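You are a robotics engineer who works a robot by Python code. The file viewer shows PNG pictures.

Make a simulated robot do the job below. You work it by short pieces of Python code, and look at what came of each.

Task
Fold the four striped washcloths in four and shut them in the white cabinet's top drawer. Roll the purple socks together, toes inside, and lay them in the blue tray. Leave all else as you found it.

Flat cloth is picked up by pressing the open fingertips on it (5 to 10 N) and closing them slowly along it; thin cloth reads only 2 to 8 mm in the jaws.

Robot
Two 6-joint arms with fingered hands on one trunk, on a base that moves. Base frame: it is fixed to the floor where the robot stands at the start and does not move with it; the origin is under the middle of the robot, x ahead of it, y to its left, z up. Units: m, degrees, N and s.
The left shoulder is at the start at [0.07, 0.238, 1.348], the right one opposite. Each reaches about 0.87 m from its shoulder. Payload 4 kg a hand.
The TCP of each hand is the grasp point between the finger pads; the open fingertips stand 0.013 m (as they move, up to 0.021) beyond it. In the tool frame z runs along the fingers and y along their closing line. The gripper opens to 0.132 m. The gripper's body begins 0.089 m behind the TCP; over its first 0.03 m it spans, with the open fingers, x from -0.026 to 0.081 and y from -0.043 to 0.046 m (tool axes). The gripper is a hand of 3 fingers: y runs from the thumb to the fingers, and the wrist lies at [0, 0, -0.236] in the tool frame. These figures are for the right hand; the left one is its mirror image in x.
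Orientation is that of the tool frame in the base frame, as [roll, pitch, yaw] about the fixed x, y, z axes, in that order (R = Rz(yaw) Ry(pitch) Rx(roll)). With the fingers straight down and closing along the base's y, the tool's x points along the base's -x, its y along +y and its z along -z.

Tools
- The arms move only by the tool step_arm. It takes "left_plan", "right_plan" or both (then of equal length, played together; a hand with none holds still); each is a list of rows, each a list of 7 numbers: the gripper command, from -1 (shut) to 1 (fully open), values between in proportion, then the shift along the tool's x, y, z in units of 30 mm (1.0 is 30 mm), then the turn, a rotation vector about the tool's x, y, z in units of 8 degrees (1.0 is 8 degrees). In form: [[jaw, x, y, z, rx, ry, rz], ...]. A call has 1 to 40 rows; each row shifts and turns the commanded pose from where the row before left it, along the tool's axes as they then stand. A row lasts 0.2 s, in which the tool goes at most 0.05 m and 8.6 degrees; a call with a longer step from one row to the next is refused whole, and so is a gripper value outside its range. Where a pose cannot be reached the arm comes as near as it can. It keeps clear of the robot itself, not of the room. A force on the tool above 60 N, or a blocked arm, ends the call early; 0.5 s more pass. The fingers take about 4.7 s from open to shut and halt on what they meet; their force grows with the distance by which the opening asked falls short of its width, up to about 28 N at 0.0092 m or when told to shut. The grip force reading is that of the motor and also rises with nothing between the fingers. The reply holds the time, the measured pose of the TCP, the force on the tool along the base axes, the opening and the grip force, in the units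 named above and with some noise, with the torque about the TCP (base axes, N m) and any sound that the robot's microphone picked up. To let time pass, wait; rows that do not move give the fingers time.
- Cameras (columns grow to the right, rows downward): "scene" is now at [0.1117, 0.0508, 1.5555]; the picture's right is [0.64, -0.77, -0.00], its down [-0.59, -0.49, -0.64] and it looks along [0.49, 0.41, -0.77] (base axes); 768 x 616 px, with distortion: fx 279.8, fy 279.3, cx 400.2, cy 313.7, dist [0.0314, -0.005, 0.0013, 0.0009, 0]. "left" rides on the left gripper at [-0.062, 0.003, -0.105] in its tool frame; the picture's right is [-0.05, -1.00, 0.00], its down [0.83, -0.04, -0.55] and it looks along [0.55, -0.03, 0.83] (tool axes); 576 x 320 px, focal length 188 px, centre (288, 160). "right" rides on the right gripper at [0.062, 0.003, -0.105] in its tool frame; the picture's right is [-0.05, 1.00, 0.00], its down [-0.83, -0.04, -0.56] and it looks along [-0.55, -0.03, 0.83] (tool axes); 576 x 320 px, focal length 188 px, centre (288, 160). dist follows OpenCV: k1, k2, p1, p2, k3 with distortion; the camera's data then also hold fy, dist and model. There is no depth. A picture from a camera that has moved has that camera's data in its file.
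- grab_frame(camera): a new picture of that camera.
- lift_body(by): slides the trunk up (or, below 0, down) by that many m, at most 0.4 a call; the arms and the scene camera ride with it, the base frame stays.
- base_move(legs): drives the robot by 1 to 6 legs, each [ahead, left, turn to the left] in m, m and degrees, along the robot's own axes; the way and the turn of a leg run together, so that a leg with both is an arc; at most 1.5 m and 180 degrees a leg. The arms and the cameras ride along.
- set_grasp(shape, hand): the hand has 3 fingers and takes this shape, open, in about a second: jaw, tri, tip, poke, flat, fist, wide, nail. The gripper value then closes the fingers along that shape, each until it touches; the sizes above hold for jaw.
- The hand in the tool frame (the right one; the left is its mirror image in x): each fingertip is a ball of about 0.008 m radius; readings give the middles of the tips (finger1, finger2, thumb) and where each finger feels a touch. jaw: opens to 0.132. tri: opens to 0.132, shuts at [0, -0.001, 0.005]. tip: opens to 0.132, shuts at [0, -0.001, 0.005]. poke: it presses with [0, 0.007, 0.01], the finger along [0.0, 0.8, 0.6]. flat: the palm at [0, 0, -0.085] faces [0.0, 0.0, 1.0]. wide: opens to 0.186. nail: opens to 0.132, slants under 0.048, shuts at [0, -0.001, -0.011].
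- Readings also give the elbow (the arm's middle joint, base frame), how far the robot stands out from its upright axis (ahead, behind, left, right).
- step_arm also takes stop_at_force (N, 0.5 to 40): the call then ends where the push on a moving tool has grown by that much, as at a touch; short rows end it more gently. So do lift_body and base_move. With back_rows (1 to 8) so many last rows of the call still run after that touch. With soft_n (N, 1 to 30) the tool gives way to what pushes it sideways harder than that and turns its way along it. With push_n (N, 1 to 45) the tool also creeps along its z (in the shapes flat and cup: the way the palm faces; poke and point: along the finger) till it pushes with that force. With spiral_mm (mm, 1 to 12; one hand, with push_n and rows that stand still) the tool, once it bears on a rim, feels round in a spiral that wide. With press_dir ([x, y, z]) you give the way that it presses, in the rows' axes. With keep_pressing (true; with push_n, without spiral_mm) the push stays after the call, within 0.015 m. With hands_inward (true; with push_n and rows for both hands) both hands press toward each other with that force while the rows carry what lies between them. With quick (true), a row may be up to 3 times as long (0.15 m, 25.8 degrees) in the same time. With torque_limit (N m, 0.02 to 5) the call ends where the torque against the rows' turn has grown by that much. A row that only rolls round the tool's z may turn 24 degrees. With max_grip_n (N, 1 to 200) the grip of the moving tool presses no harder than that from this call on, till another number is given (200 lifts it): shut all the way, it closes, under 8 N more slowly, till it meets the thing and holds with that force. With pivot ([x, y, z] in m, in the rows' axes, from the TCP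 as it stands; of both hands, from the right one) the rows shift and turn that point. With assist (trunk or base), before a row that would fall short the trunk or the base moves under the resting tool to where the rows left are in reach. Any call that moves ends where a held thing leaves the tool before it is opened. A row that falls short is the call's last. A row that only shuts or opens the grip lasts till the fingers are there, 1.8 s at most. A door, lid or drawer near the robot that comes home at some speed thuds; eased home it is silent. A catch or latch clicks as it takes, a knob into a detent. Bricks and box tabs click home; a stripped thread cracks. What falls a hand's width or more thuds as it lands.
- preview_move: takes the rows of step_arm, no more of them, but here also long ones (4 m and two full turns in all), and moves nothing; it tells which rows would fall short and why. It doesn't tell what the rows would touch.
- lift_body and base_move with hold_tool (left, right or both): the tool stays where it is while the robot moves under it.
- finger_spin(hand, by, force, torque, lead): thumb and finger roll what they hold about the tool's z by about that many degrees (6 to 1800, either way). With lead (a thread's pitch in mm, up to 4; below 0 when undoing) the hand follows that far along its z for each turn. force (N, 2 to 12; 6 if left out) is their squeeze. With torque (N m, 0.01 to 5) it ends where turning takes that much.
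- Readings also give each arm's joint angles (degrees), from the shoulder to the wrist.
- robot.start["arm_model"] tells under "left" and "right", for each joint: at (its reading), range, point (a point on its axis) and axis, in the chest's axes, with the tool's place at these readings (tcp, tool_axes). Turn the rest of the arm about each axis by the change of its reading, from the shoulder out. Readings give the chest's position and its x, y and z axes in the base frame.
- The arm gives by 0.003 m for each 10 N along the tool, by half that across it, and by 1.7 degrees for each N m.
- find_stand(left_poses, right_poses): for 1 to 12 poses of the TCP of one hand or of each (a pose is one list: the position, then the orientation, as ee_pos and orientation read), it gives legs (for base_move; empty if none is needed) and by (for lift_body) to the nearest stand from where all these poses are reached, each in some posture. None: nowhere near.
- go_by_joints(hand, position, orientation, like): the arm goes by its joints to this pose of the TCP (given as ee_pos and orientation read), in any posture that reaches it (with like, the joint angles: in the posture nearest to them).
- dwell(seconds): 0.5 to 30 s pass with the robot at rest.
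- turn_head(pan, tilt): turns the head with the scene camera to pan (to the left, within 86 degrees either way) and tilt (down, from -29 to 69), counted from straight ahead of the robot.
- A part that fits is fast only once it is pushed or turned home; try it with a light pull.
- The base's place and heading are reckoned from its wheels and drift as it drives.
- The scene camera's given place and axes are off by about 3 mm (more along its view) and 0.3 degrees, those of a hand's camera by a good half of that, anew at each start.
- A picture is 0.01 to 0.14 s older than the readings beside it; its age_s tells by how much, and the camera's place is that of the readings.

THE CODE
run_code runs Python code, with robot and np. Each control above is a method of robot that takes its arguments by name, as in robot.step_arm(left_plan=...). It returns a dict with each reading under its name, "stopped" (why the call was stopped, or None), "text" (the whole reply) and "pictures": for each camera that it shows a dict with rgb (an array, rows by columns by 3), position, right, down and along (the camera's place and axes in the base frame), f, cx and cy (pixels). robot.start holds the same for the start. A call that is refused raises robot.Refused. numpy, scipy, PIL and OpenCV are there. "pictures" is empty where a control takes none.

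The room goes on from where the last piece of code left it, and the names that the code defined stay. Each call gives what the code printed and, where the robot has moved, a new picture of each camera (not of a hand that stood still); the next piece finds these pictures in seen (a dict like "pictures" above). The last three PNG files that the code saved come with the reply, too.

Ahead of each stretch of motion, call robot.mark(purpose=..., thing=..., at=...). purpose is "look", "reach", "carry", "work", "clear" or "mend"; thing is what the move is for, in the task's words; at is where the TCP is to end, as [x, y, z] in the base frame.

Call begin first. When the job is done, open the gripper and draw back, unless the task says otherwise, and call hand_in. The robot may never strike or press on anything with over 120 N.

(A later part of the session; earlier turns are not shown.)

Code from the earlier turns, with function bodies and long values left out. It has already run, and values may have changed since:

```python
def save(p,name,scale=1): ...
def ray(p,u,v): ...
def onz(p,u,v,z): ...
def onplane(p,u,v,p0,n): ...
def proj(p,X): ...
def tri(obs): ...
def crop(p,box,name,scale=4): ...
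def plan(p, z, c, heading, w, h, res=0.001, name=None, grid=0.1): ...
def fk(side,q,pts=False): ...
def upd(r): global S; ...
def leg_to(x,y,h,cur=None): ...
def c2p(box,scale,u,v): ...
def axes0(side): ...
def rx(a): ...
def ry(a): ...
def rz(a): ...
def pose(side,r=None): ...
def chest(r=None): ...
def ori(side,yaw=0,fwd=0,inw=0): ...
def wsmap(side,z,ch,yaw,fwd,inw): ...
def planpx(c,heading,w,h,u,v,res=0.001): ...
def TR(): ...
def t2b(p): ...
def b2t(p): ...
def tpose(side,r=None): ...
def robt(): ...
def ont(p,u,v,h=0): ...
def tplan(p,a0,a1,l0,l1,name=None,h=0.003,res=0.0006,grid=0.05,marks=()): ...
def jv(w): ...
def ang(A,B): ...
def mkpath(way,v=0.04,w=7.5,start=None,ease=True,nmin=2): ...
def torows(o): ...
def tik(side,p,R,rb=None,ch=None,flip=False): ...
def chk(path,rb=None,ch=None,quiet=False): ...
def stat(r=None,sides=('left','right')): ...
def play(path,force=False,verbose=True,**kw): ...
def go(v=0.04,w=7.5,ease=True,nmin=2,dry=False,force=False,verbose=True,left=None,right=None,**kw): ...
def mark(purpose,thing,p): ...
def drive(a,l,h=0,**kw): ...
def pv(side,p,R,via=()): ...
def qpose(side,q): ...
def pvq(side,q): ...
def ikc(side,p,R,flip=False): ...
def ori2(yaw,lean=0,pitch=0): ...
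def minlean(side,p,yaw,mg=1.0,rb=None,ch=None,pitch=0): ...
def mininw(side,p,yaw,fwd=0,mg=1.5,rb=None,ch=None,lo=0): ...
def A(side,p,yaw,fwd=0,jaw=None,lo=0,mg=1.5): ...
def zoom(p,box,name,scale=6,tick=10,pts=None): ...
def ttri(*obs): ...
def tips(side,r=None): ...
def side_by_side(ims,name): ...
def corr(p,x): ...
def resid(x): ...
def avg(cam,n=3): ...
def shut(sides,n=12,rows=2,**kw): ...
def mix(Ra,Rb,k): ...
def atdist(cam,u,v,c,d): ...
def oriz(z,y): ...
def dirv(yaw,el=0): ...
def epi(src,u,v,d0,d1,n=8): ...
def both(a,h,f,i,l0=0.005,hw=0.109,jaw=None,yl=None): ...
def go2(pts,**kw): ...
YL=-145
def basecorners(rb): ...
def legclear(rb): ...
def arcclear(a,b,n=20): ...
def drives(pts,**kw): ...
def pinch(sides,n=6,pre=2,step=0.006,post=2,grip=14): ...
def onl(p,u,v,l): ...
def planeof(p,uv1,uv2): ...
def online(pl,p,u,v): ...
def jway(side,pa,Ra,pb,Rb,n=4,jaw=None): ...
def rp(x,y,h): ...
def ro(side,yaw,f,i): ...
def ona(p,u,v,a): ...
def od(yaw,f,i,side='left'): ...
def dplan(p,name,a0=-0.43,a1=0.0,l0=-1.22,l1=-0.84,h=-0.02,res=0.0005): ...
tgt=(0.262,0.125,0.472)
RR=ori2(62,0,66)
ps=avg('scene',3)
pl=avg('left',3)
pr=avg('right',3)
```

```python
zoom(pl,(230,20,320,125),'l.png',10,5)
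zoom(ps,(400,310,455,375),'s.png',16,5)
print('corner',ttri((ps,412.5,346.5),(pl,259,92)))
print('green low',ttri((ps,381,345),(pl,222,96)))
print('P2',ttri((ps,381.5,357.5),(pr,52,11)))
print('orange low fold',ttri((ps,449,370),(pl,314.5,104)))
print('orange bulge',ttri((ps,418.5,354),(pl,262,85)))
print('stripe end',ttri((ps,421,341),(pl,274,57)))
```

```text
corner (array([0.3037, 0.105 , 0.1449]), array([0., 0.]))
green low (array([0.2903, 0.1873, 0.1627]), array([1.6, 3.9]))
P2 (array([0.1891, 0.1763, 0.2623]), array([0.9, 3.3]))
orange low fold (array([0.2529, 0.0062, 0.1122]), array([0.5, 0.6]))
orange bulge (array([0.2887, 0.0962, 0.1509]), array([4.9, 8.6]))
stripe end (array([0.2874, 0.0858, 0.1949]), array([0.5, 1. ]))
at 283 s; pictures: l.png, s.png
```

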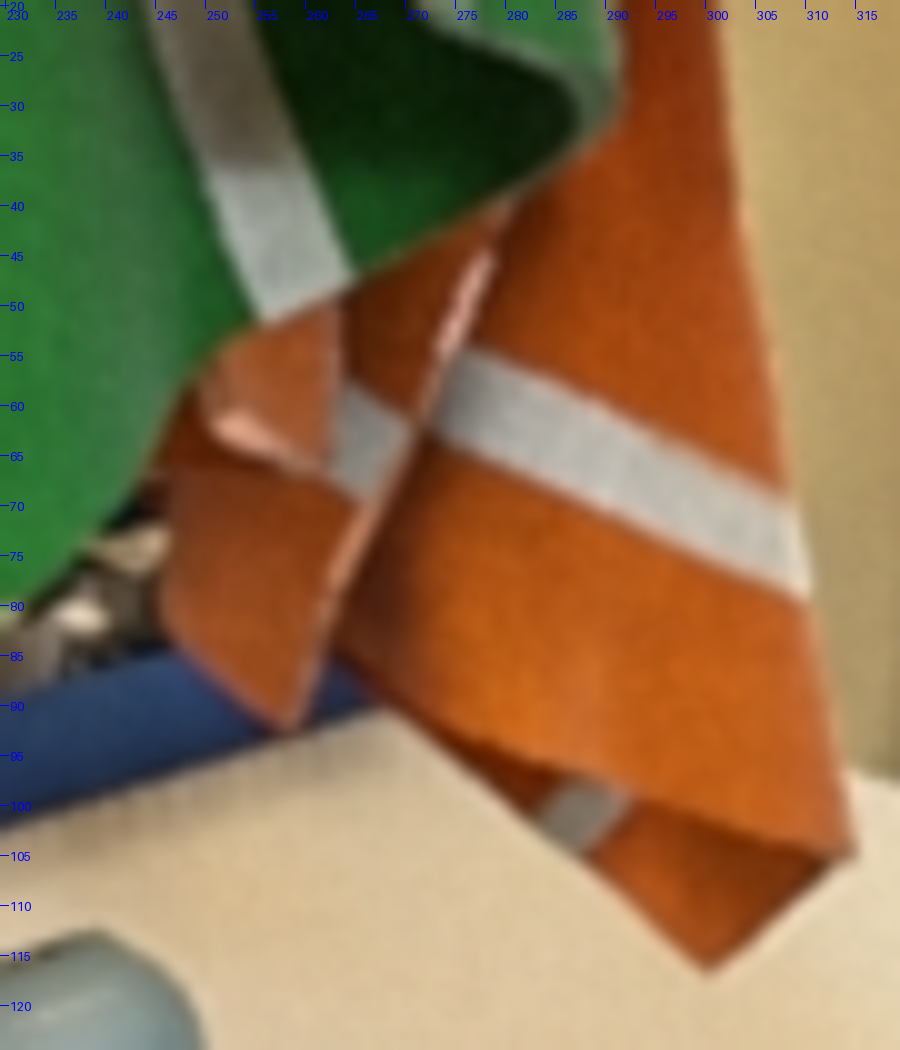

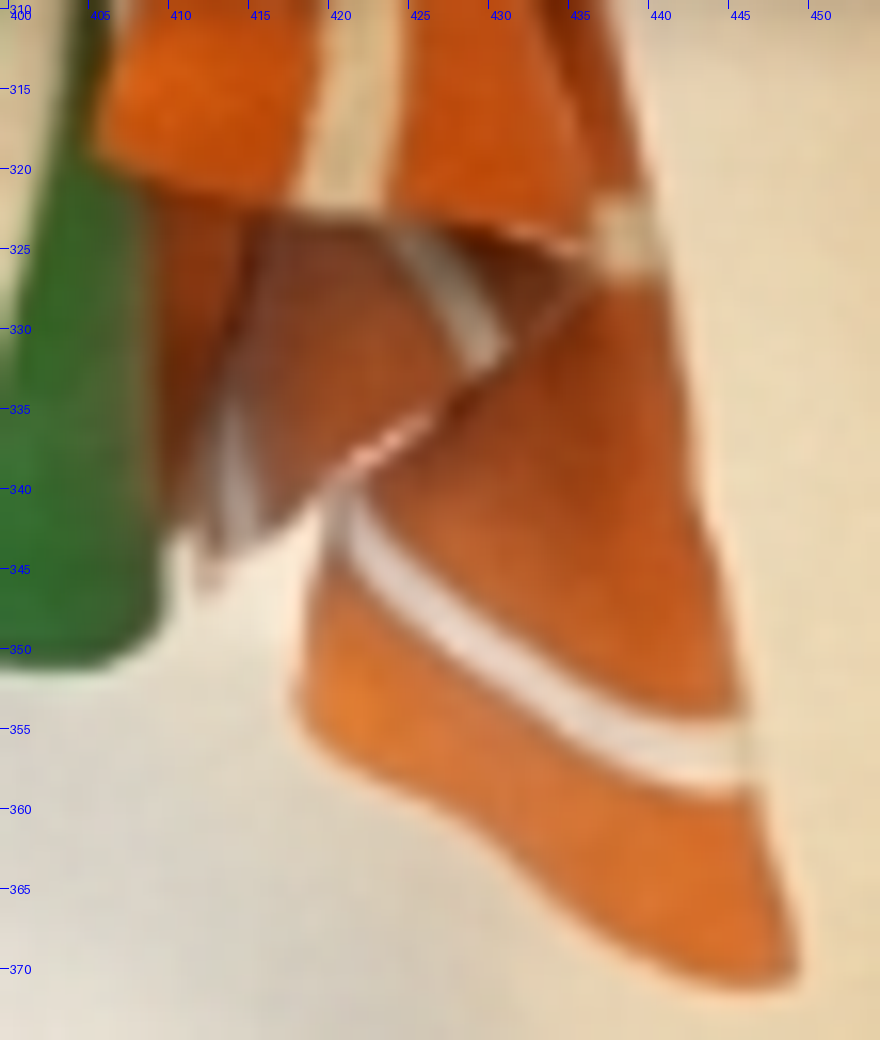

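```python
O4=ttri((ps,412.5,346.5),(pl,259,92))[0]
e1=ttri((ps,415,344.3),(pl,269,66)); print(e1, e1[0]-O4)
e1b=ttri((ps,423,338),(pl,276,50)); print(e1b, e1b[0]-O4)
e2=ttri((ps,410,342),(pl,262,66)); print(e2)
for d in (0.025,0.03,0.04):
    try: print(d,atdist(pl,245.5,80,O4,d))
    except Exception as e: print(e)
print(b2t(pl['position']))
for yaw in (-55,-60,-65,-70,-80):
  for el in (0,10,20):
    print(yaw,el,tik('left',(0.305,0.10,0.165),oriz(dirv(yaw,el),dirv(yaw+90)))[:2])
```

```text
(array([0.2837, 0.1009, 0.1851]), array([0.5, 0.9])) [-0.02   -0.0041  0.0403]
(array([0.2893, 0.0806, 0.2039]), array([0.2, 0.2])) [-0.0144 -0.0244  0.059 ]
(array([0.2879, 0.113 , 0.1867]), array([0.1, 0.3]))
0.025 [0.32   0.1172 0.1621]
0.03 [0.3302 0.1084 0.1586]
0.04 [0.3419 0.0984 0.1546]
[0.0804 0.322  0.2433]
-55 0 (array([  9.4675,  -9.981 ,   0.    ,  67.6982,  89.4676, -53.1858, -15.6872]), np.float64(-0.6809752689886004))
-55 10 (array([ 13.627 ,  -9.1404,   0.    ,  54.2404, 107.9208, -58.6155, -33.1693]), np.float64(0.1596467638740453))
-55 20 (array([ 23.1452,  -8.8195,   0.    ,  31.2791, 123.5362, -70.6351, -50.6859]), np.float64(2.489607806269442))
-60 0 (array([ 12.9467,  -8.2881,   0.    ,  63.5374,  90.0981, -58.193 , -15.6451]), np.float64(1.0118585815575294))
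-60 10 (array([ 17.5142,  -7.6805,   0.    ,  49.1245, 106.98  , -63.5824, -32.0625]), np.float64(2.2397011562700415))
-60 20 (array([ 31.0679,  -7.5468,   0.    ,  17.8533, 122.5014, -77.1798, -52.3978]), np.float64(-2.1467494287935835))
-65 0 (array([ 16.8406,  -6.8705,   0.    ,  58.4658,  90.6894, -63.2468, -16.2621]), np.float64(2.883486864776426))
-65 10 (array([ 22.1651,  -6.4464,   0.    ,  42.4319, 106.227 , -68.781 , -32.0753]), np.float64(4.621017484057919))
-65 20 (None, np.float64(-18.92334262922534))
-70 0 (array([ 21.263 ,  -5.7223,   0.    ,  52.2478,  91.1304, -68.3129, -17.6015]), np.float64(5.122563239563493))
-70 10 (array([ 28.1866,  -5.4325,   0.    ,  32.9295, 105.6077, -74.2847, -33.755 ]), np.float64(7.120171662925844))
-70 20 (None, np.float64(-30.09812350026308))
-80 0 (array([ 33.1938,  -4.1639,   0.    ,  33.3251,  91.3492, -78.275 , -23.8945]), np.float64(9.68246438937347))
-80 10 (None, np.float64(-25.427113706251717))
-80 20 (None, np.float64(-54.99287430840737))
at 283 s; pictures: none, as the robot has not moved
```

```python
RL=oriz(dirv(-56,13),dirv(34))
G=np.array([0.306,0.101,0.166])
pre=G-RL[:,2]*0.04+np.array([0,0,-0.006])
mark('reach','orange striped washcloth',G)
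go(left=[((0.225,0.185,0.135),mix(tpose('left')[1],RL,0.7),0.06),(pre,RL,0.062)],v=0.025)
ps=avg('scene',3); pl=avg('left',3); pr=avg('right',3)
zoom(ps,(330,260,480,420),'s.png',6,pts=[G])
zoom(pl,(150,0,420,220),'l.png',4)
```

```text
left rows 10 min margin 4.0 at row 10 [ 13.  -5.   0.  51. 115. -65. -37.] end q [ 13.  -5.   0.  51. 115. -65. -37.] max joint step 7 min elbow h 0.25
left err mm [-0.  -1.1  0.8] deg 0.3
left p [0.2842 0.1322 0.1518] F [ 2.2  1.9 -0.7] w 0.0602 grip 0.0 tip h [0.1566 0.1332 0.1443]
t 285.2 chest 1.345 stopped None ["left joints allow a turn about the tool's z of: [130.0, -210.0]"]
at 285 s; pictures: scene, left, s.png, l.png
```

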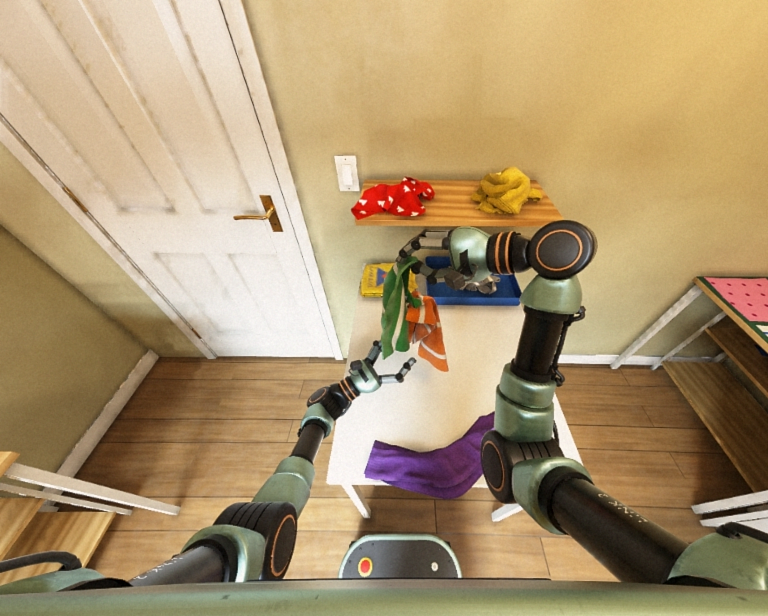

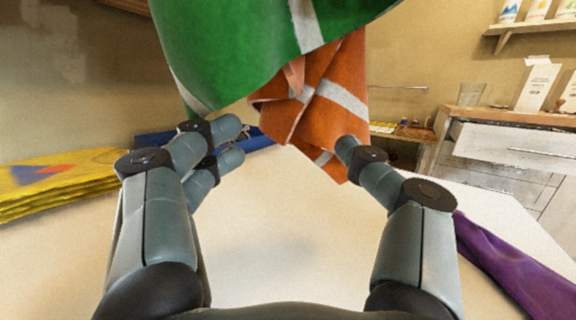

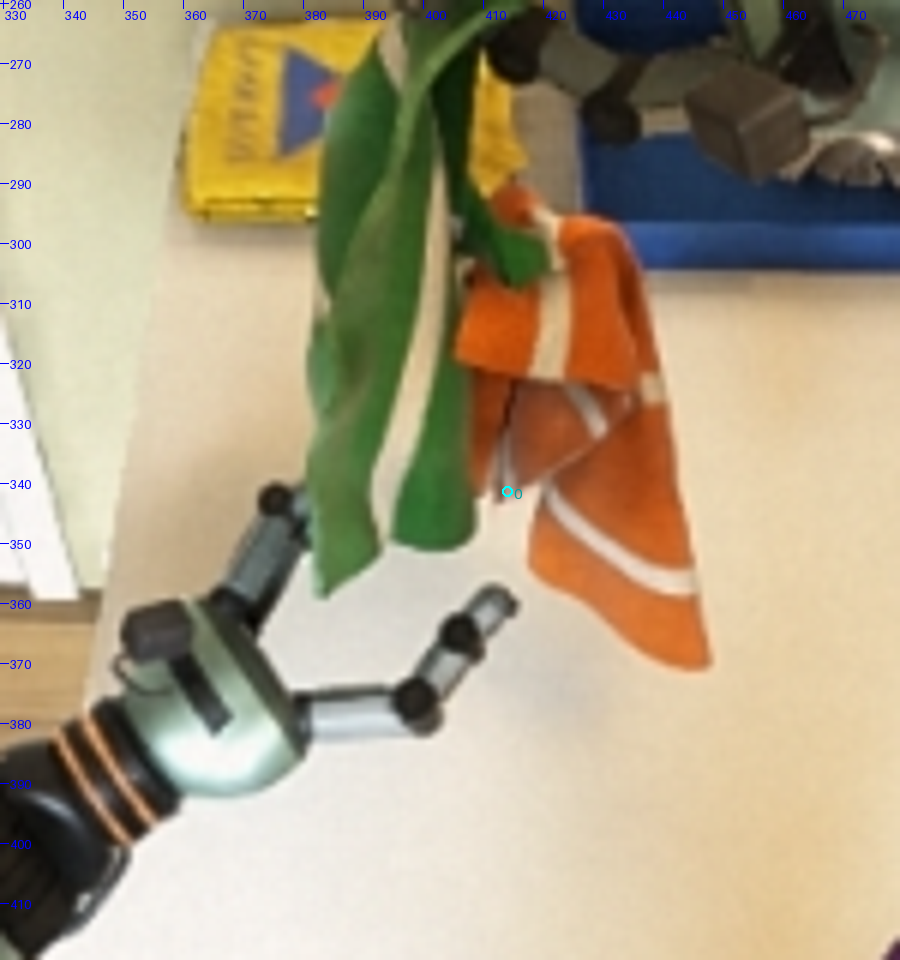

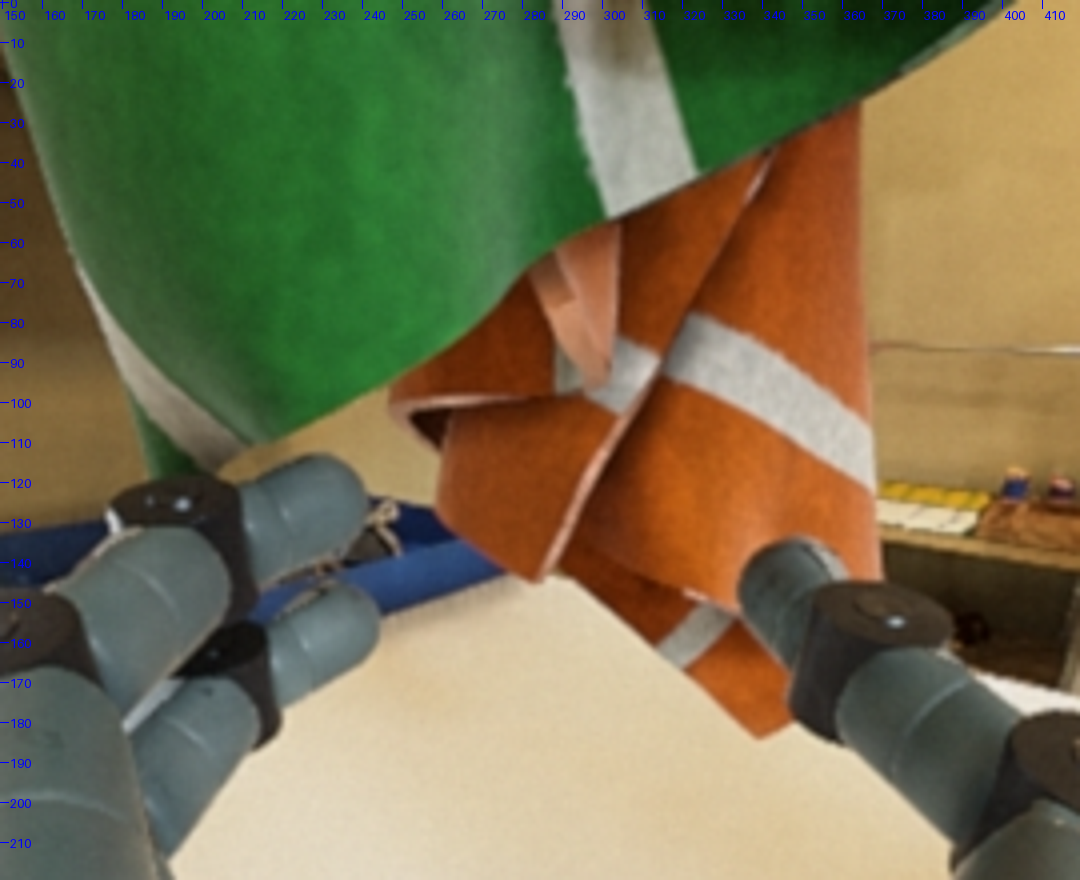

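```python
c_old=np.array([0.0804,0.322,0.2433]); d_old=(O4-c_old)/np.linalg.norm(O4-c_old)
def ray(p,u,v):
    c=b2t(p['position']); q=ont(p,u,v,c[2]-0.1) 
    d=np.array(q)-c if len(q)==3 else np.r_[q,c[2]-0.1]-c
    return c,d/np.linalg.norm(d)
for s in (-0.02,0,0.02,0.04,0.06):
    X=O4+d_old*s
    print(s,X,proj(pl,t2b(X)),proj(ps,t2b(X)))
print(ttri((ps,412.5,343.5),(pl,285,144)))
zoom(ps,(400,310,455,375),'s.png',16,5)
print(ttri((ps,414.5,342),(pl,309,97)))
print(ttri((ps,409.5,342),(pl,299,95)))
```

```text
-0.02 [0.29   0.1183 0.1509] [[292.2988 143.9535]] [[407.6036 349.4264]]
0 [0.3037 0.105  0.1449] [[286.3169 144.6525]] [[412.3861 346.6281]]
0.02 [0.3174 0.0917 0.1388] [[281.6689 145.1956]] [[417.0039 343.9275]]
0.04 [0.3311 0.0784 0.1328] [[277.9534 145.6297]] [[421.4657 341.3194]]
0.06 [0.3447 0.0651 0.1268] [[274.9153 145.9847]] [[425.7794 338.799 ]]
Traceback (most recent call last):
  File "code3", line 13, in onz
    o,d=ray(p,u,v); return o+d*(z-o[2])/d[2]
        ~~~^^^^^^^
  File "code122", line 3, in ray
    c=b2t(p['position']); q=ont(p,u,v,c[2]-0.1)
  File "code13", line 9, in b2t
    def b2t(p): return (np.array(p,float)-TO)@TR()
                                              ~~^^
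  File "code13", line 7, in TR
    def TR(): return rz(np.radians(TH))
                     ~~^^^^^^^^^^^^^^^^
RecursionError: maximum recursion depth exceeded
at 285 s; pictures: none, as the robot has not moved
```

```python
import cv2
print({k:(v if k!='rgb' else None) for k,v in ps.items()})
def ray(p,u,v):
    fx=p['f']; fy=p.get('fy',fx) or fx
    K=np.array([[fx,0,p['cx']],[0,fy,p['cy']],[0,0,1.]])
    D=np.array(p.get('dist',None) if p.get('dist',None) is not None else [0,0,0,0,0],float)
    x,y=cv2.undistortPointsIter(np.array([[[u,v]]],float),K,D,None,None,(cv2.TERM_CRITERIA_COUNT|cv2.TERM_CRITERIA_EPS,50,1e-9))[0,0]
    d=np.array(p['right'])*x+np.array(p['down'])*y+np.array(p['along'])
    return np.array(p['position'],float),d/np.linalg.norm(d)
for p in (ps,pl):
    for uv in [(100,100),(400,300),(520,20)]:
        o,d=ray(p,*uv); print(uv,proj(p,o+d*0.7))
print(ttri((ps,412.5,346.5),(pl,286.3,144.6)))
print(ttri((ps,412.5,343.5),(pl,285,144)))
zoom(ps,(400,310,455,375),'s.png',16,5)
print(ttri((ps,414.5,342),(pl,309,97)))
print(ttri((ps,409.5,342),(pl,299,95)))
```

```text
{'position': array([-0.6779,  0.5136,  1.5559]), 'right': array([0.9941, 0.1085, 0.0026]), 'down': array([ 0.0824, -0.7398, -0.6678]), 'along': array([-0.0705,  0.6641, -0.7443]), 'f': 279.8, 'cx': 400.2, 'cy': 313.7, 'fy': 279.3, 'dist': array([ 0.0314, -0.005 ,  0.0013,  0.0009,  0.    ]), 'model': 'radial', 'age_s': 0.029, 'rgb': None}
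(100, 100) [[100.0057 100.0077]]
(400, 300) [[400.0089 299.9928]]
(520, 20) [[520.0311  19.9883]]
(100, 100) [[99.9833 99.9932]]
(400, 300) [[400.0111 300.    ]]
(520, 20) [[520.0112  20.0133]]
(array([0.3041, 0.1046, 0.1448]), array([0. , 0.1]))
(array([0.3094, 0.1035, 0.1462]), array([1.2, 4.1]))
(array([0.2899, 0.1006, 0.1836]), array([0.4, 1.5]))
(array([0.29  , 0.1139, 0.1845]), array([0.1, 0.4]))
at 285 s; pictures: s.png
```

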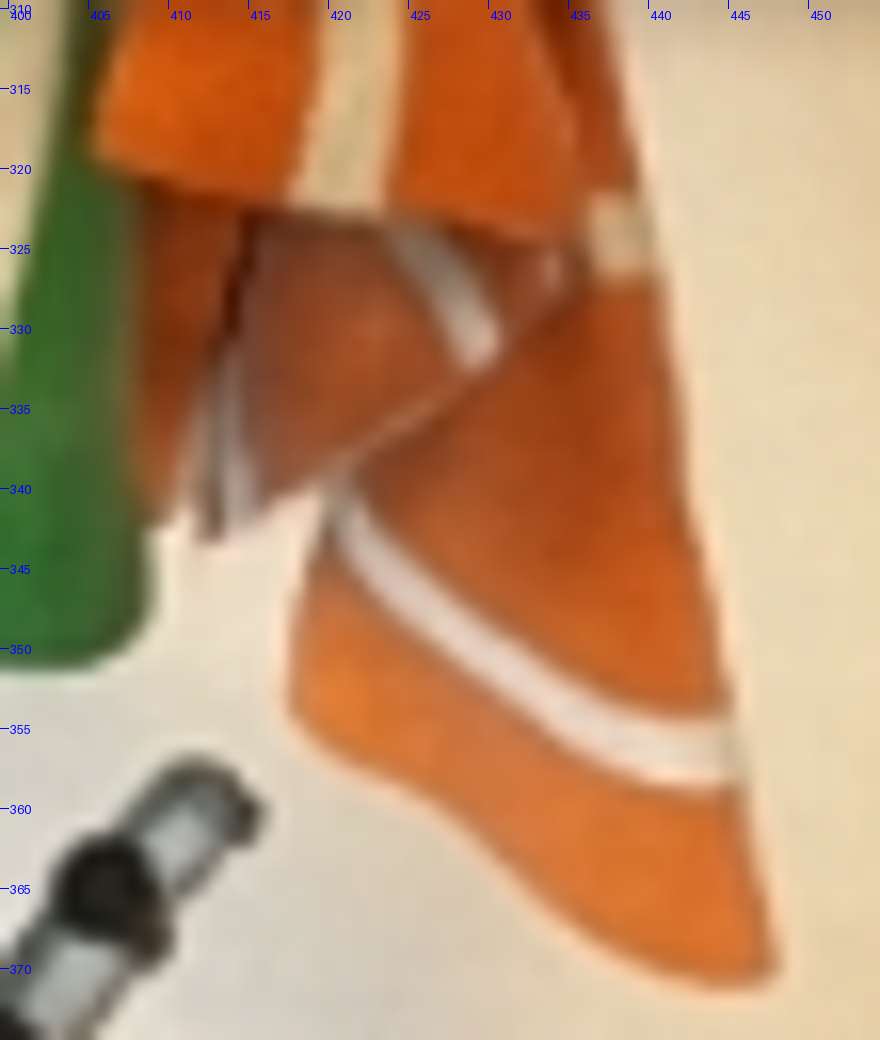

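```python
G=np.array([0.311,0.103,0.164])
mark('reach','orange striped washcloth',G)
go(left=[(G,RL,0.056)],v=0.015)
pl0=avg('left',2)
shut(['left'],max_grip_n=14)
stat()
ps=avg('scene',3); pl=avg('left',3); pr=avg('right',3)
zoom(ps,(330,260,480,420),'s.png',6)
zoom(pl,(150,0,420,220),'l.png',4)
zoom(pl0,(150,0,420,220),'l0.png',3)
```

```text
left rows 5 min margin 1.8 at row 5 [ 18.  -8.   0.  45. 113. -63. -39.] end q [ 18.  -8.   0.  45. 113. -63. -39.] max joint step 2 min elbow h 0.26
left err mm [ 0.4  0.4 -0.8] deg 0.4
left p [0.3114 0.1034 0.1632] F [ 2.1  2.1 -1. ] w 0.056 grip 0.1 tip h [0.1682 0.1442 0.1558]
t 286.6 chest 1.345 stopped None ["left joints allow a turn about the tool's z of: [130.0, -210.0]"]
Traceback (most recent call last):
  File "code124", line 5, in <module>
    shut(['left'],max_grip_n=14)
    ~~~~^^^^^^^^^^^^^^^^^^^^^^^^
  File "code33", line 3, in shut
    r=upd(robot.step_arm(**{s+'_plan':[[-1,0,0,0,0,0,0]]*rows for s in sides},max_grip_n=n,**kw))
          ~~~~~~~~~~~~~~^^^^^^^^^^^^^^^^^^^^^^^^^^^^^^^^^^^^^^^^^^^^^^^^^^^^^^^^^^^^^^^^^^^^^^^^
TypeError: __main__.Robot.__getattr__.<locals>.call() got multiple values for keyword argument 'max_grip_n'
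at 287 s; pictures: scene, left
```

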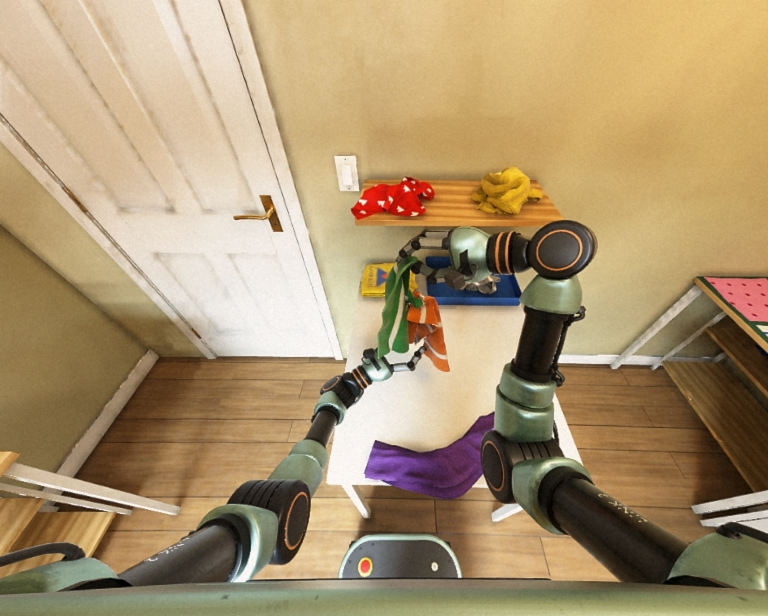

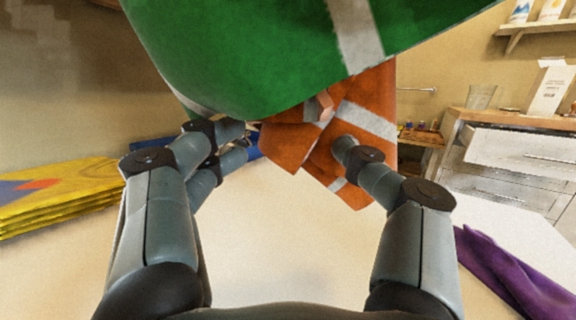

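```python
ps=avg('scene',3); plp=pl; pl=avg('left',3)
zoom(pl,(200,60,400,220),'l.png',5)
zoom(ps,(390,310,455,385),'s.png',14,5)
X=ttri((plp,285,144),(pl,294,175)); print(X)
p,R=tpose('left'); print((X[0]-p)@R)
X=ttri((plp,258.5,125),(pl,260,148)); print(X,(X[0]-p)@R)
X=ttri((plp,315,91),(pl,333,117)); print(X,(X[0]-p)@R)
```

```text
(array([0.309 , 0.0984, 0.1431]), array([0.3, 0.4]))
[ 0.0202 -0.0047 -0.002 ]
(array([0.3455, 0.0921, 0.1537]), array([0.2, 0.2])) [0.0158 0.0218 0.0257]
(array([0.2834, 0.1043, 0.1869]), array([1.2, 1.6])) [-0.0269 -0.0226 -0.0107]
at 287 s; pictures: l.png, s.png
```

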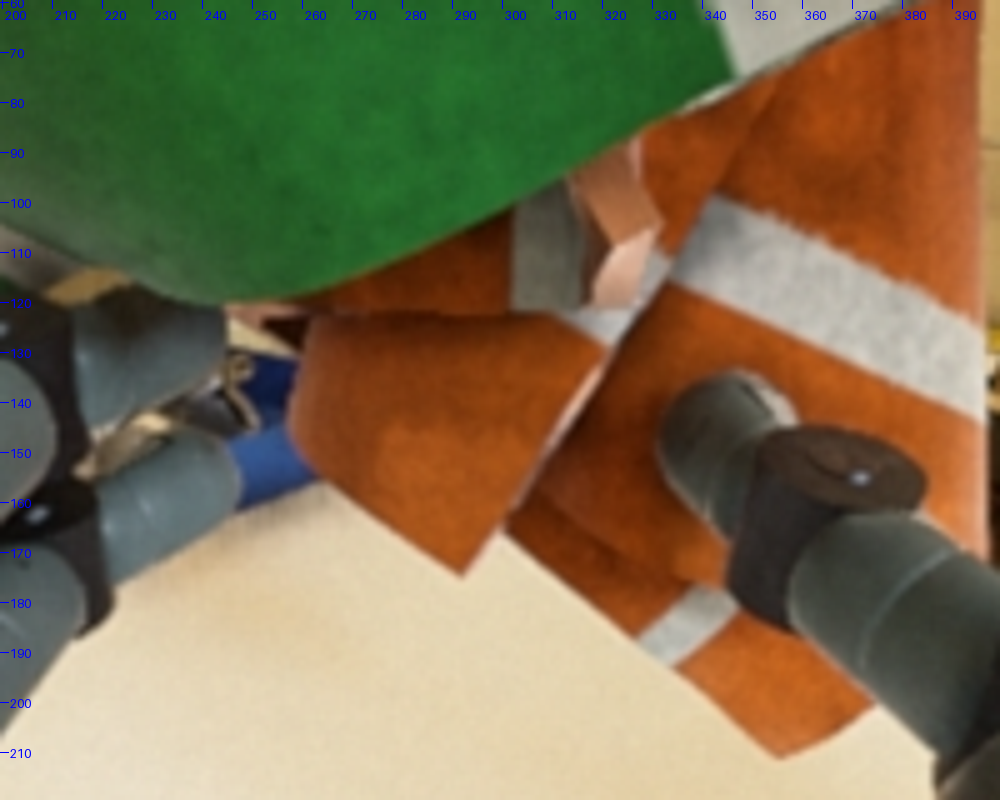

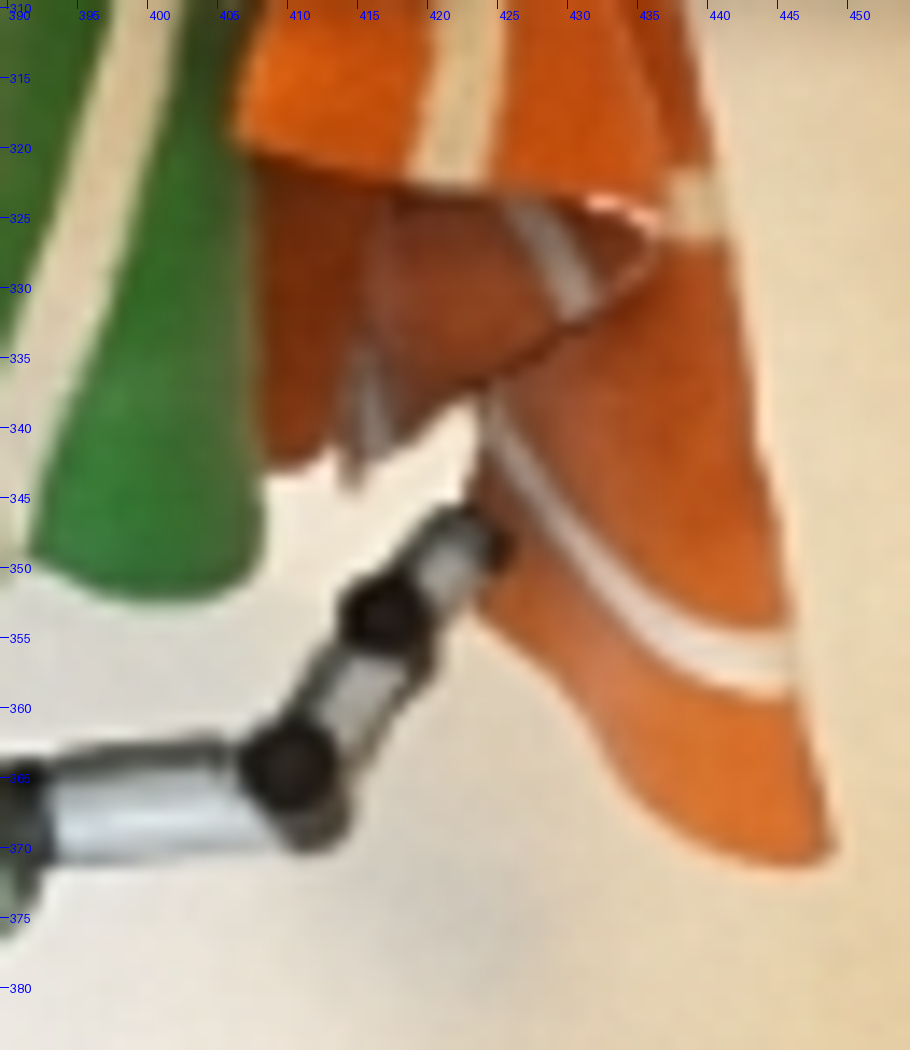

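```python
G2=G+RL[:,2]*0.006+np.array([0,0,0.002])
mark('reach','orange striped washcloth',G2)
go(left=[(G2,RL,0.045)],v=0.015,nmin=2)
shut(['left'],14)
stat()
ps=avg('scene',3); pl=avg('left',3); pr=avg('right',3)
zoom(ps,(330,260,480,420),'s.png',6)
zoom(pl,(150,0,420,220),'l.png',4)
```

```text
left rows 4 min margin 1.4 at row 4 [ 19.  -9.   0.  45. 113. -62. -39.] end q [ 19.  -9.   0.  45. 113. -62. -39.] max joint step 0 min elbow h 0.28
left err mm [-0.6  0.5  0.1] deg 0.4
left p [0.3137 0.0986 0.1674] F [ 2.   2.3 -1.1] w 0.0328 grip 3.5 tip h [0.1726 0.1492 0.1597]
t 288.3 chest 1.345 stopped None ["left joints allow a turn about the tool's z of: [130.0, -210.0]"]
left p [0.3137 0.0987 0.1672] F [ 2.1  2.2 -0.9] w 0.0123 grip 14.2 tip h [0.1722 0.1482 0.1595]
t 289.4 chest 1.345 stopped None ['left_mean force: [-2.35, 1.87, -1.08]', 'right_mean force: [0.58, 0.43, -1.49]', "left joints allow a turn about the tool's z of: [130.0, -210.0]"]
left p [0.3137 0.0987 0.1672] F [ 2.1  2.2 -0.9] w 0.0123 grip 14.2 tip h [0.1722 0.1482 0.1595]
right p [0.2629 0.1234 0.471 ] F [ 0.3 -0.6 -1.5] w 0.0 grip 10.0 tip h [0.4659 0.466  0.4543]
t 289.4 chest 1.345 stopped None ['left_mean force: [-2.35, 1.87, -1.08]', 'right_mean force: [0.58, 0.43, -1.49]', "left joints allow a turn about the tool's z of: [130.0, -210.0]"]
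at 291 s; pictures: scene, left, s.png, l.png
```

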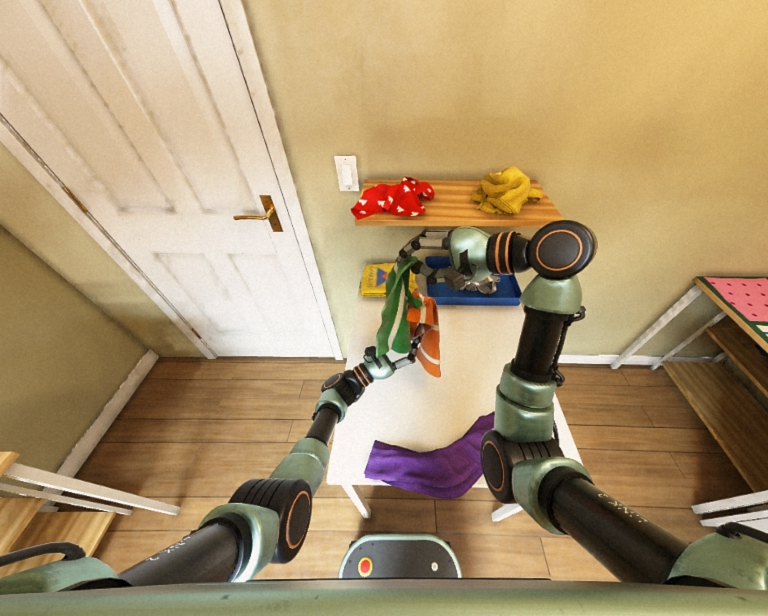

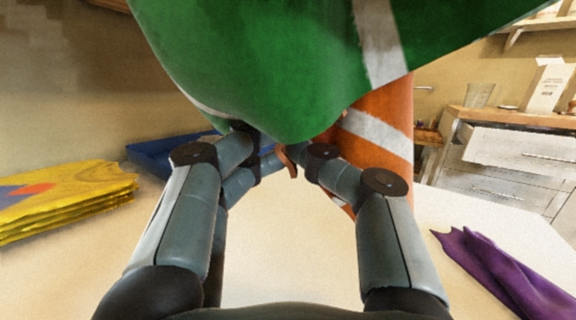

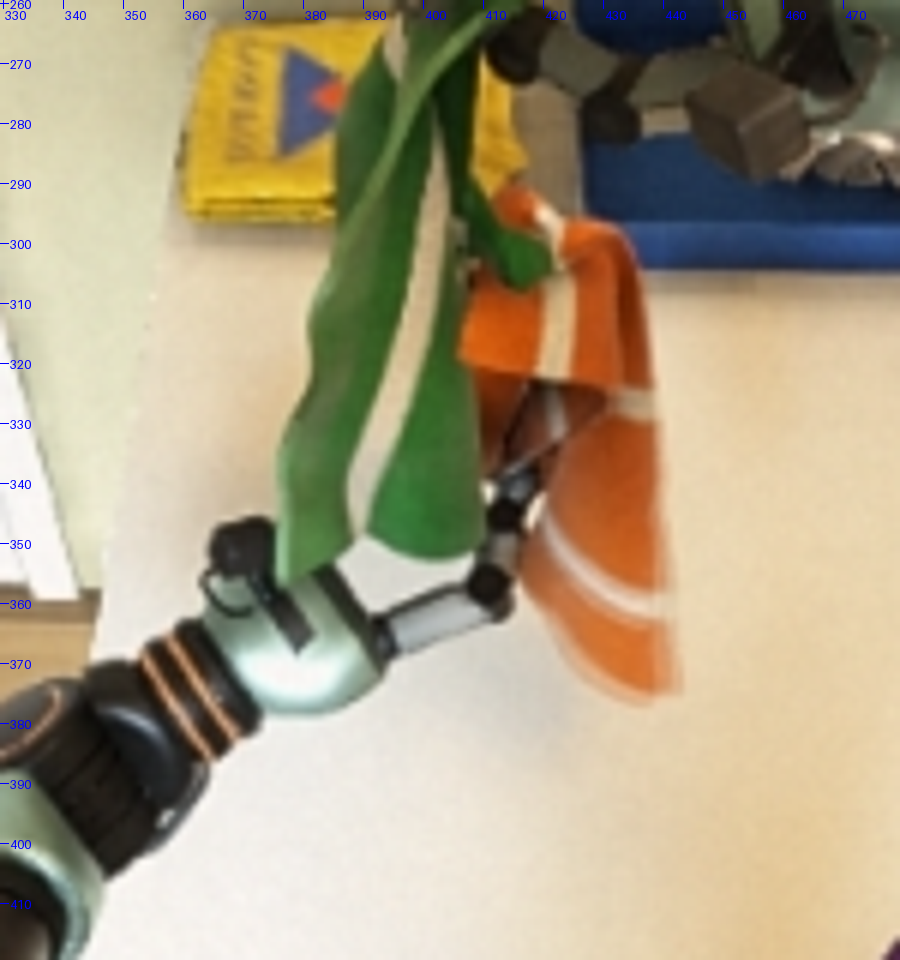

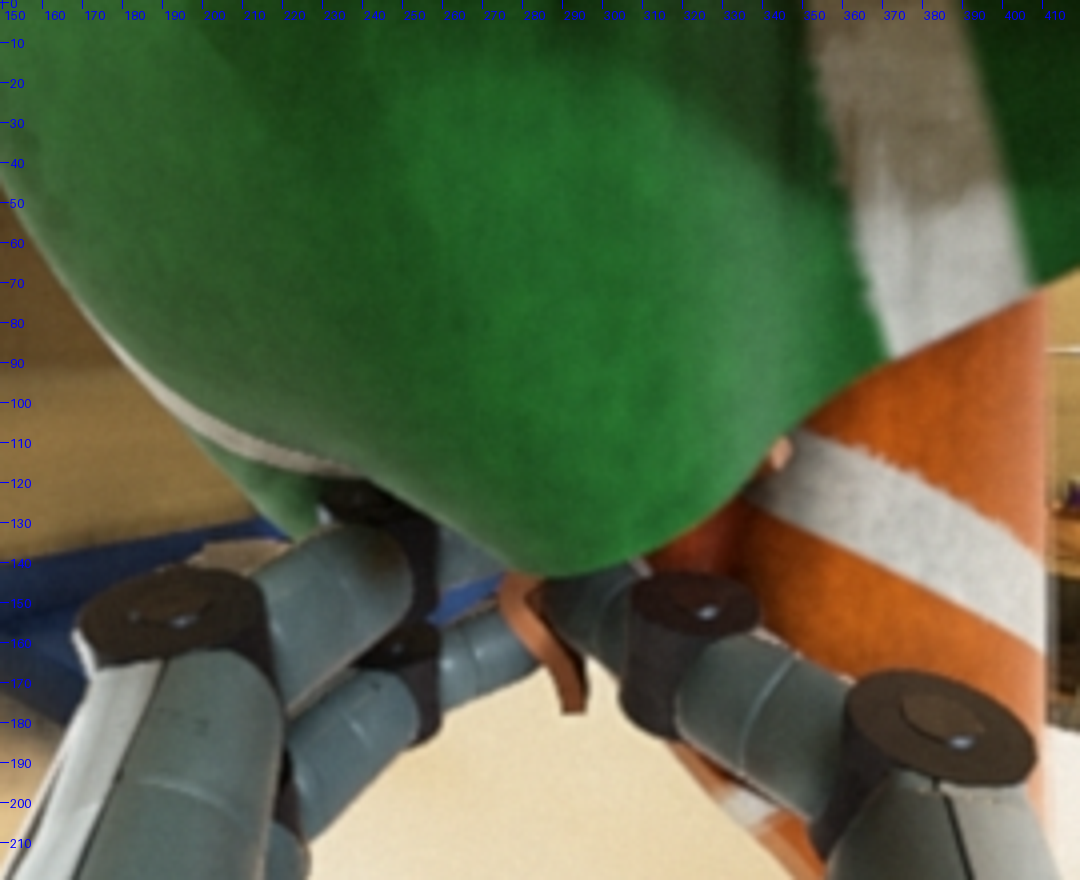

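```python
RL2=oriz(dirv(-56,-8),dirv(34))
tl=(0.275,0.165,0.11); tr=(0.245,0.05,0.53)
go(left=[(tl,RL2,None)],right=[(tr,ori2(62,0,66),None)],v=0.012,dry=True)
mark('work','green and orange striped washcloths',tr)
go(left=[(tl,RL2,None)],right=[(tr,ori2(62,0,66),None)],v=0.012,stop_at_force=7,max_grip_n=14)
ps=avg('scene',3); pl=avg('left',3); pr=avg('right',3)
zoom(ps,(330,200,520,420),'s.png',5)
zoom(pr,(0,0,320,260),'r.png',3)
```

```text
left rows 10 min margin 1.5 at row 1 [ 17.  -8.   0.  48. 111. -62. -37.] end q [  6.  -2.   0.  70.  88. -55. -13.] max joint step 4 min elbow h 0.25
right rows 10 min margin 3.7 at row 1 [  30.   -9.    0.  120.   45. -101.  -29.] end q [ 38.  13.   0. 123.  67. -98. -14.] max joint step 3 min elbow h 0.31
left rows 10 min margin 1.5 at row 1 [ 17.  -8.   0.  48. 111. -62. -37.] end q [  6.  -2.   0.  70.  88. -55. -13.] max joint step 4 min elbow h 0.25
right rows 10 min margin 3.7 at row 1 [  30.   -9.    0.  120.   45. -101.  -29.] end q [ 38.  13.   0. 123.  67. -98. -14.] max joint step 3 min elbow h 0.31
left err mm [ 6.9 -9.1 11.7] deg 3.4
right err mm [ 3.5 11.6 -9.3] deg 0.2
left p [0.2819 0.1559 0.1217] F [1.8 0.8 5.3] w 0.0048 grip 14.1 tip h [0.1249 0.1013 0.1135]
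right p [0.2485 0.0616 0.5207] F [ 0.5  0.9 -6.9] w 0.0 grip 14.5 tip h [0.5167 0.5141 0.5039]
t 295.5 chest 1.345 stopped stopped in row 9 (left hand): the force on the tool changed by as much as was asked; the commanded pose now lies on the row's line, as far along as the tool got ["left joints allow a turn about the tool's z of: [150.0, -180.0]", "right joints allow a turn about the tool's z of: [180.0, -150.0]", "stopped in row 9 (left hand): the force on the tool changed by as much as was asked; the commanded pose now lies on the row's line, as far along as the tool got"]
at 297 s; pictures: scene, right, left, s.png, r.png
```

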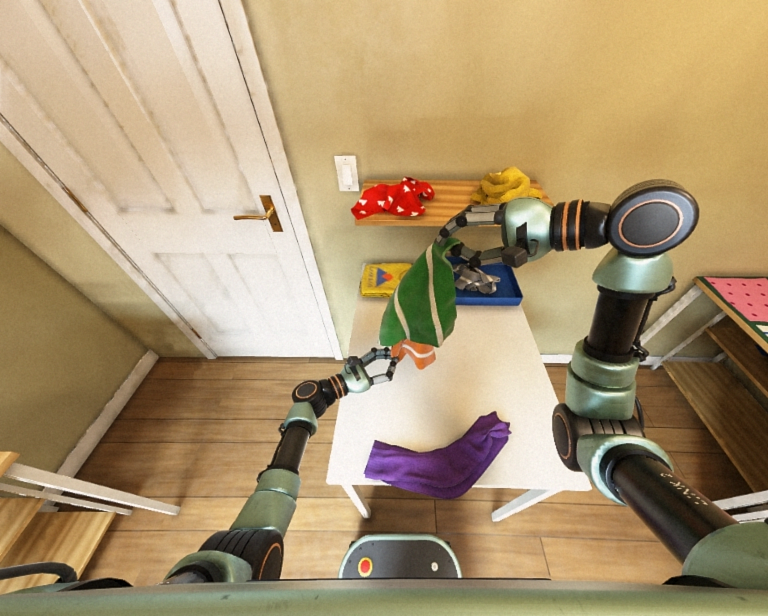

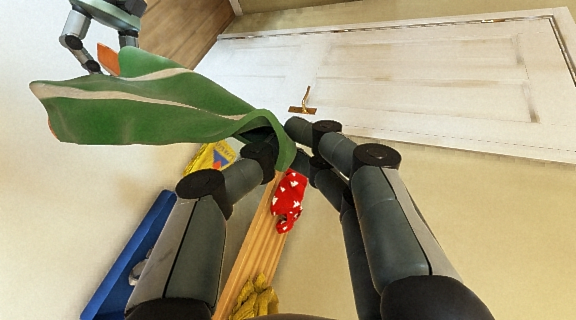

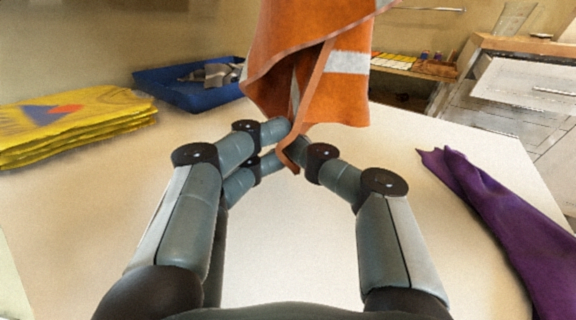

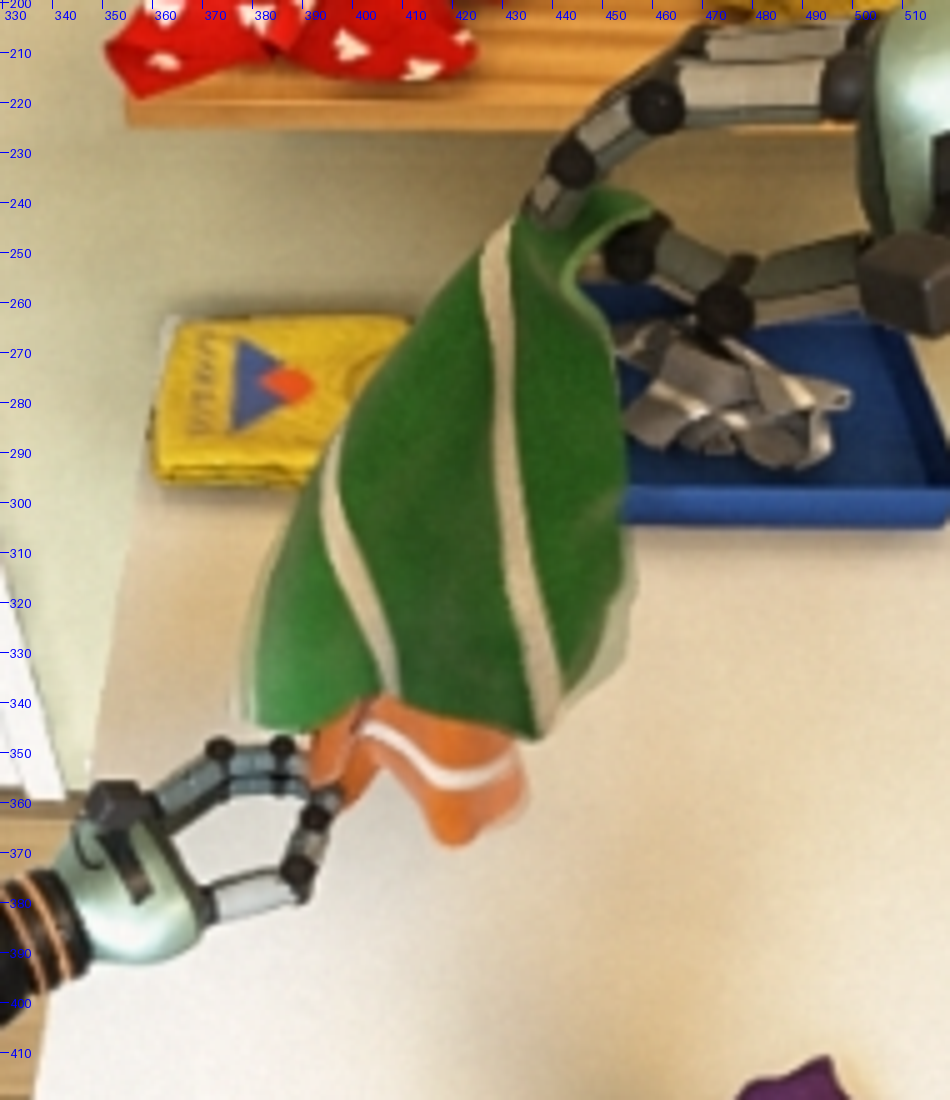

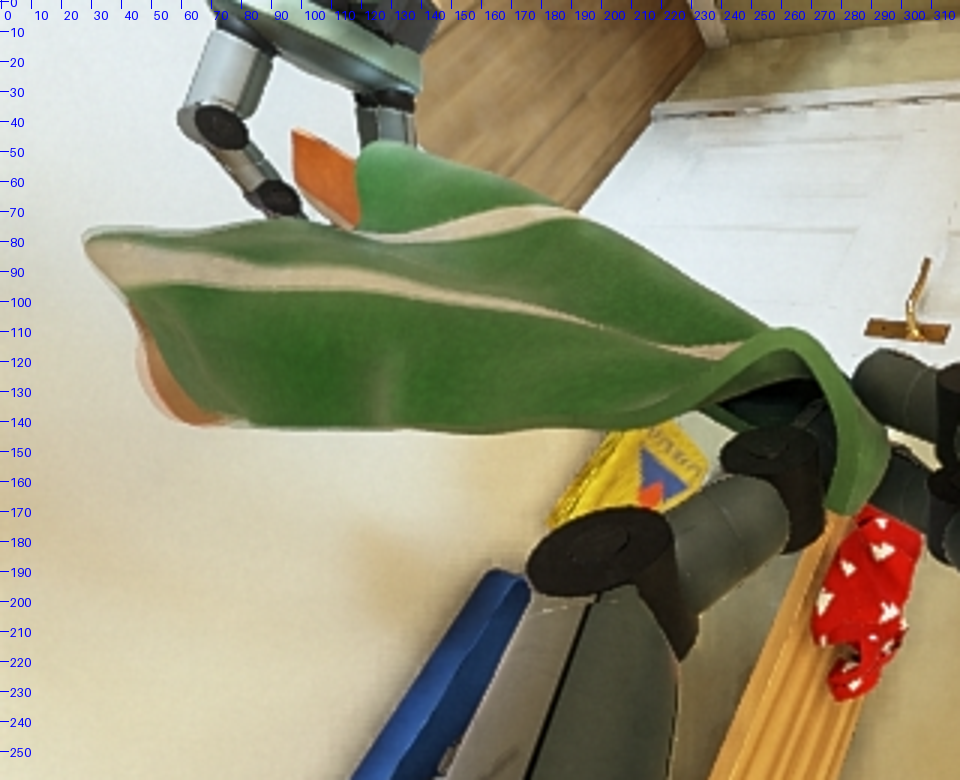

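```python
tl=(0.272,0.175,0.10); tr=(0.243,0.035,0.545)
mark('work','green and orange striped washcloths',tr)
go(left=[(tl,RL2,None)],right=[(tr,ori2(62,0,66),None)],v=0.008,stop_at_force=6,max_grip_n=18,ease=False)
print(np.linalg.norm(tpose('left')[0]-tpose('right')[0]))
ps=avg('scene',3); pl=avg('left',3); pr=avg('right',3)
zoom(ps,(330,200,520,420),'s.png',5)
zoom(pl,(150,0,450,220),'l.png',3)
```

```text
left rows 5 min margin 6.9 at row 1 [  7.  -2.   0.  68.  92. -56. -16.] end q [  6.  -1.   0.  68.  91. -56. -15.] max joint step 0 min elbow h 0.25
right rows 5 min margin 16.5 at row 1 [ 38.  11.   0. 123.  65. -99. -15.] end q [ 40.  18.   0. 122.  72. -96. -11.] max joint step 2 min elbow h 0.33
left err mm [  8.4 -17.7  21.1] deg 2.8
right err mm [  4.   20.4 -20.7] deg 0.3
left p [0.2804 0.1573 0.1211] F [1.4 0.1 7.4] w 0.0028 grip 18.1 tip h [0.1243 0.1008 0.1129]
right p [0.247  0.0554 0.5243] F [ 0.7  1.3 -9.1] w 0.0 grip 18.1 tip h [0.5186 0.5176 0.5075]
t 298.4 chest 1.345 stopped stopped in row 3 (left hand): the force on the tool changed by as much as was asked; the commanded pose now lies on the row's line, as far along as the tool got ["left joints allow a turn about the tool's z of: [150.0, -180.0]", "right joints allow a turn about the tool's z of: [180.0, -150.0]", "stopped in row 3 (left hand): the force on the tool changed by as much as was asked; the commanded pose now lies on the row's line, as far along as the tool got"]
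0.4172013063258551
at 300 s; pictures: scene, right, s.png, l.png
```

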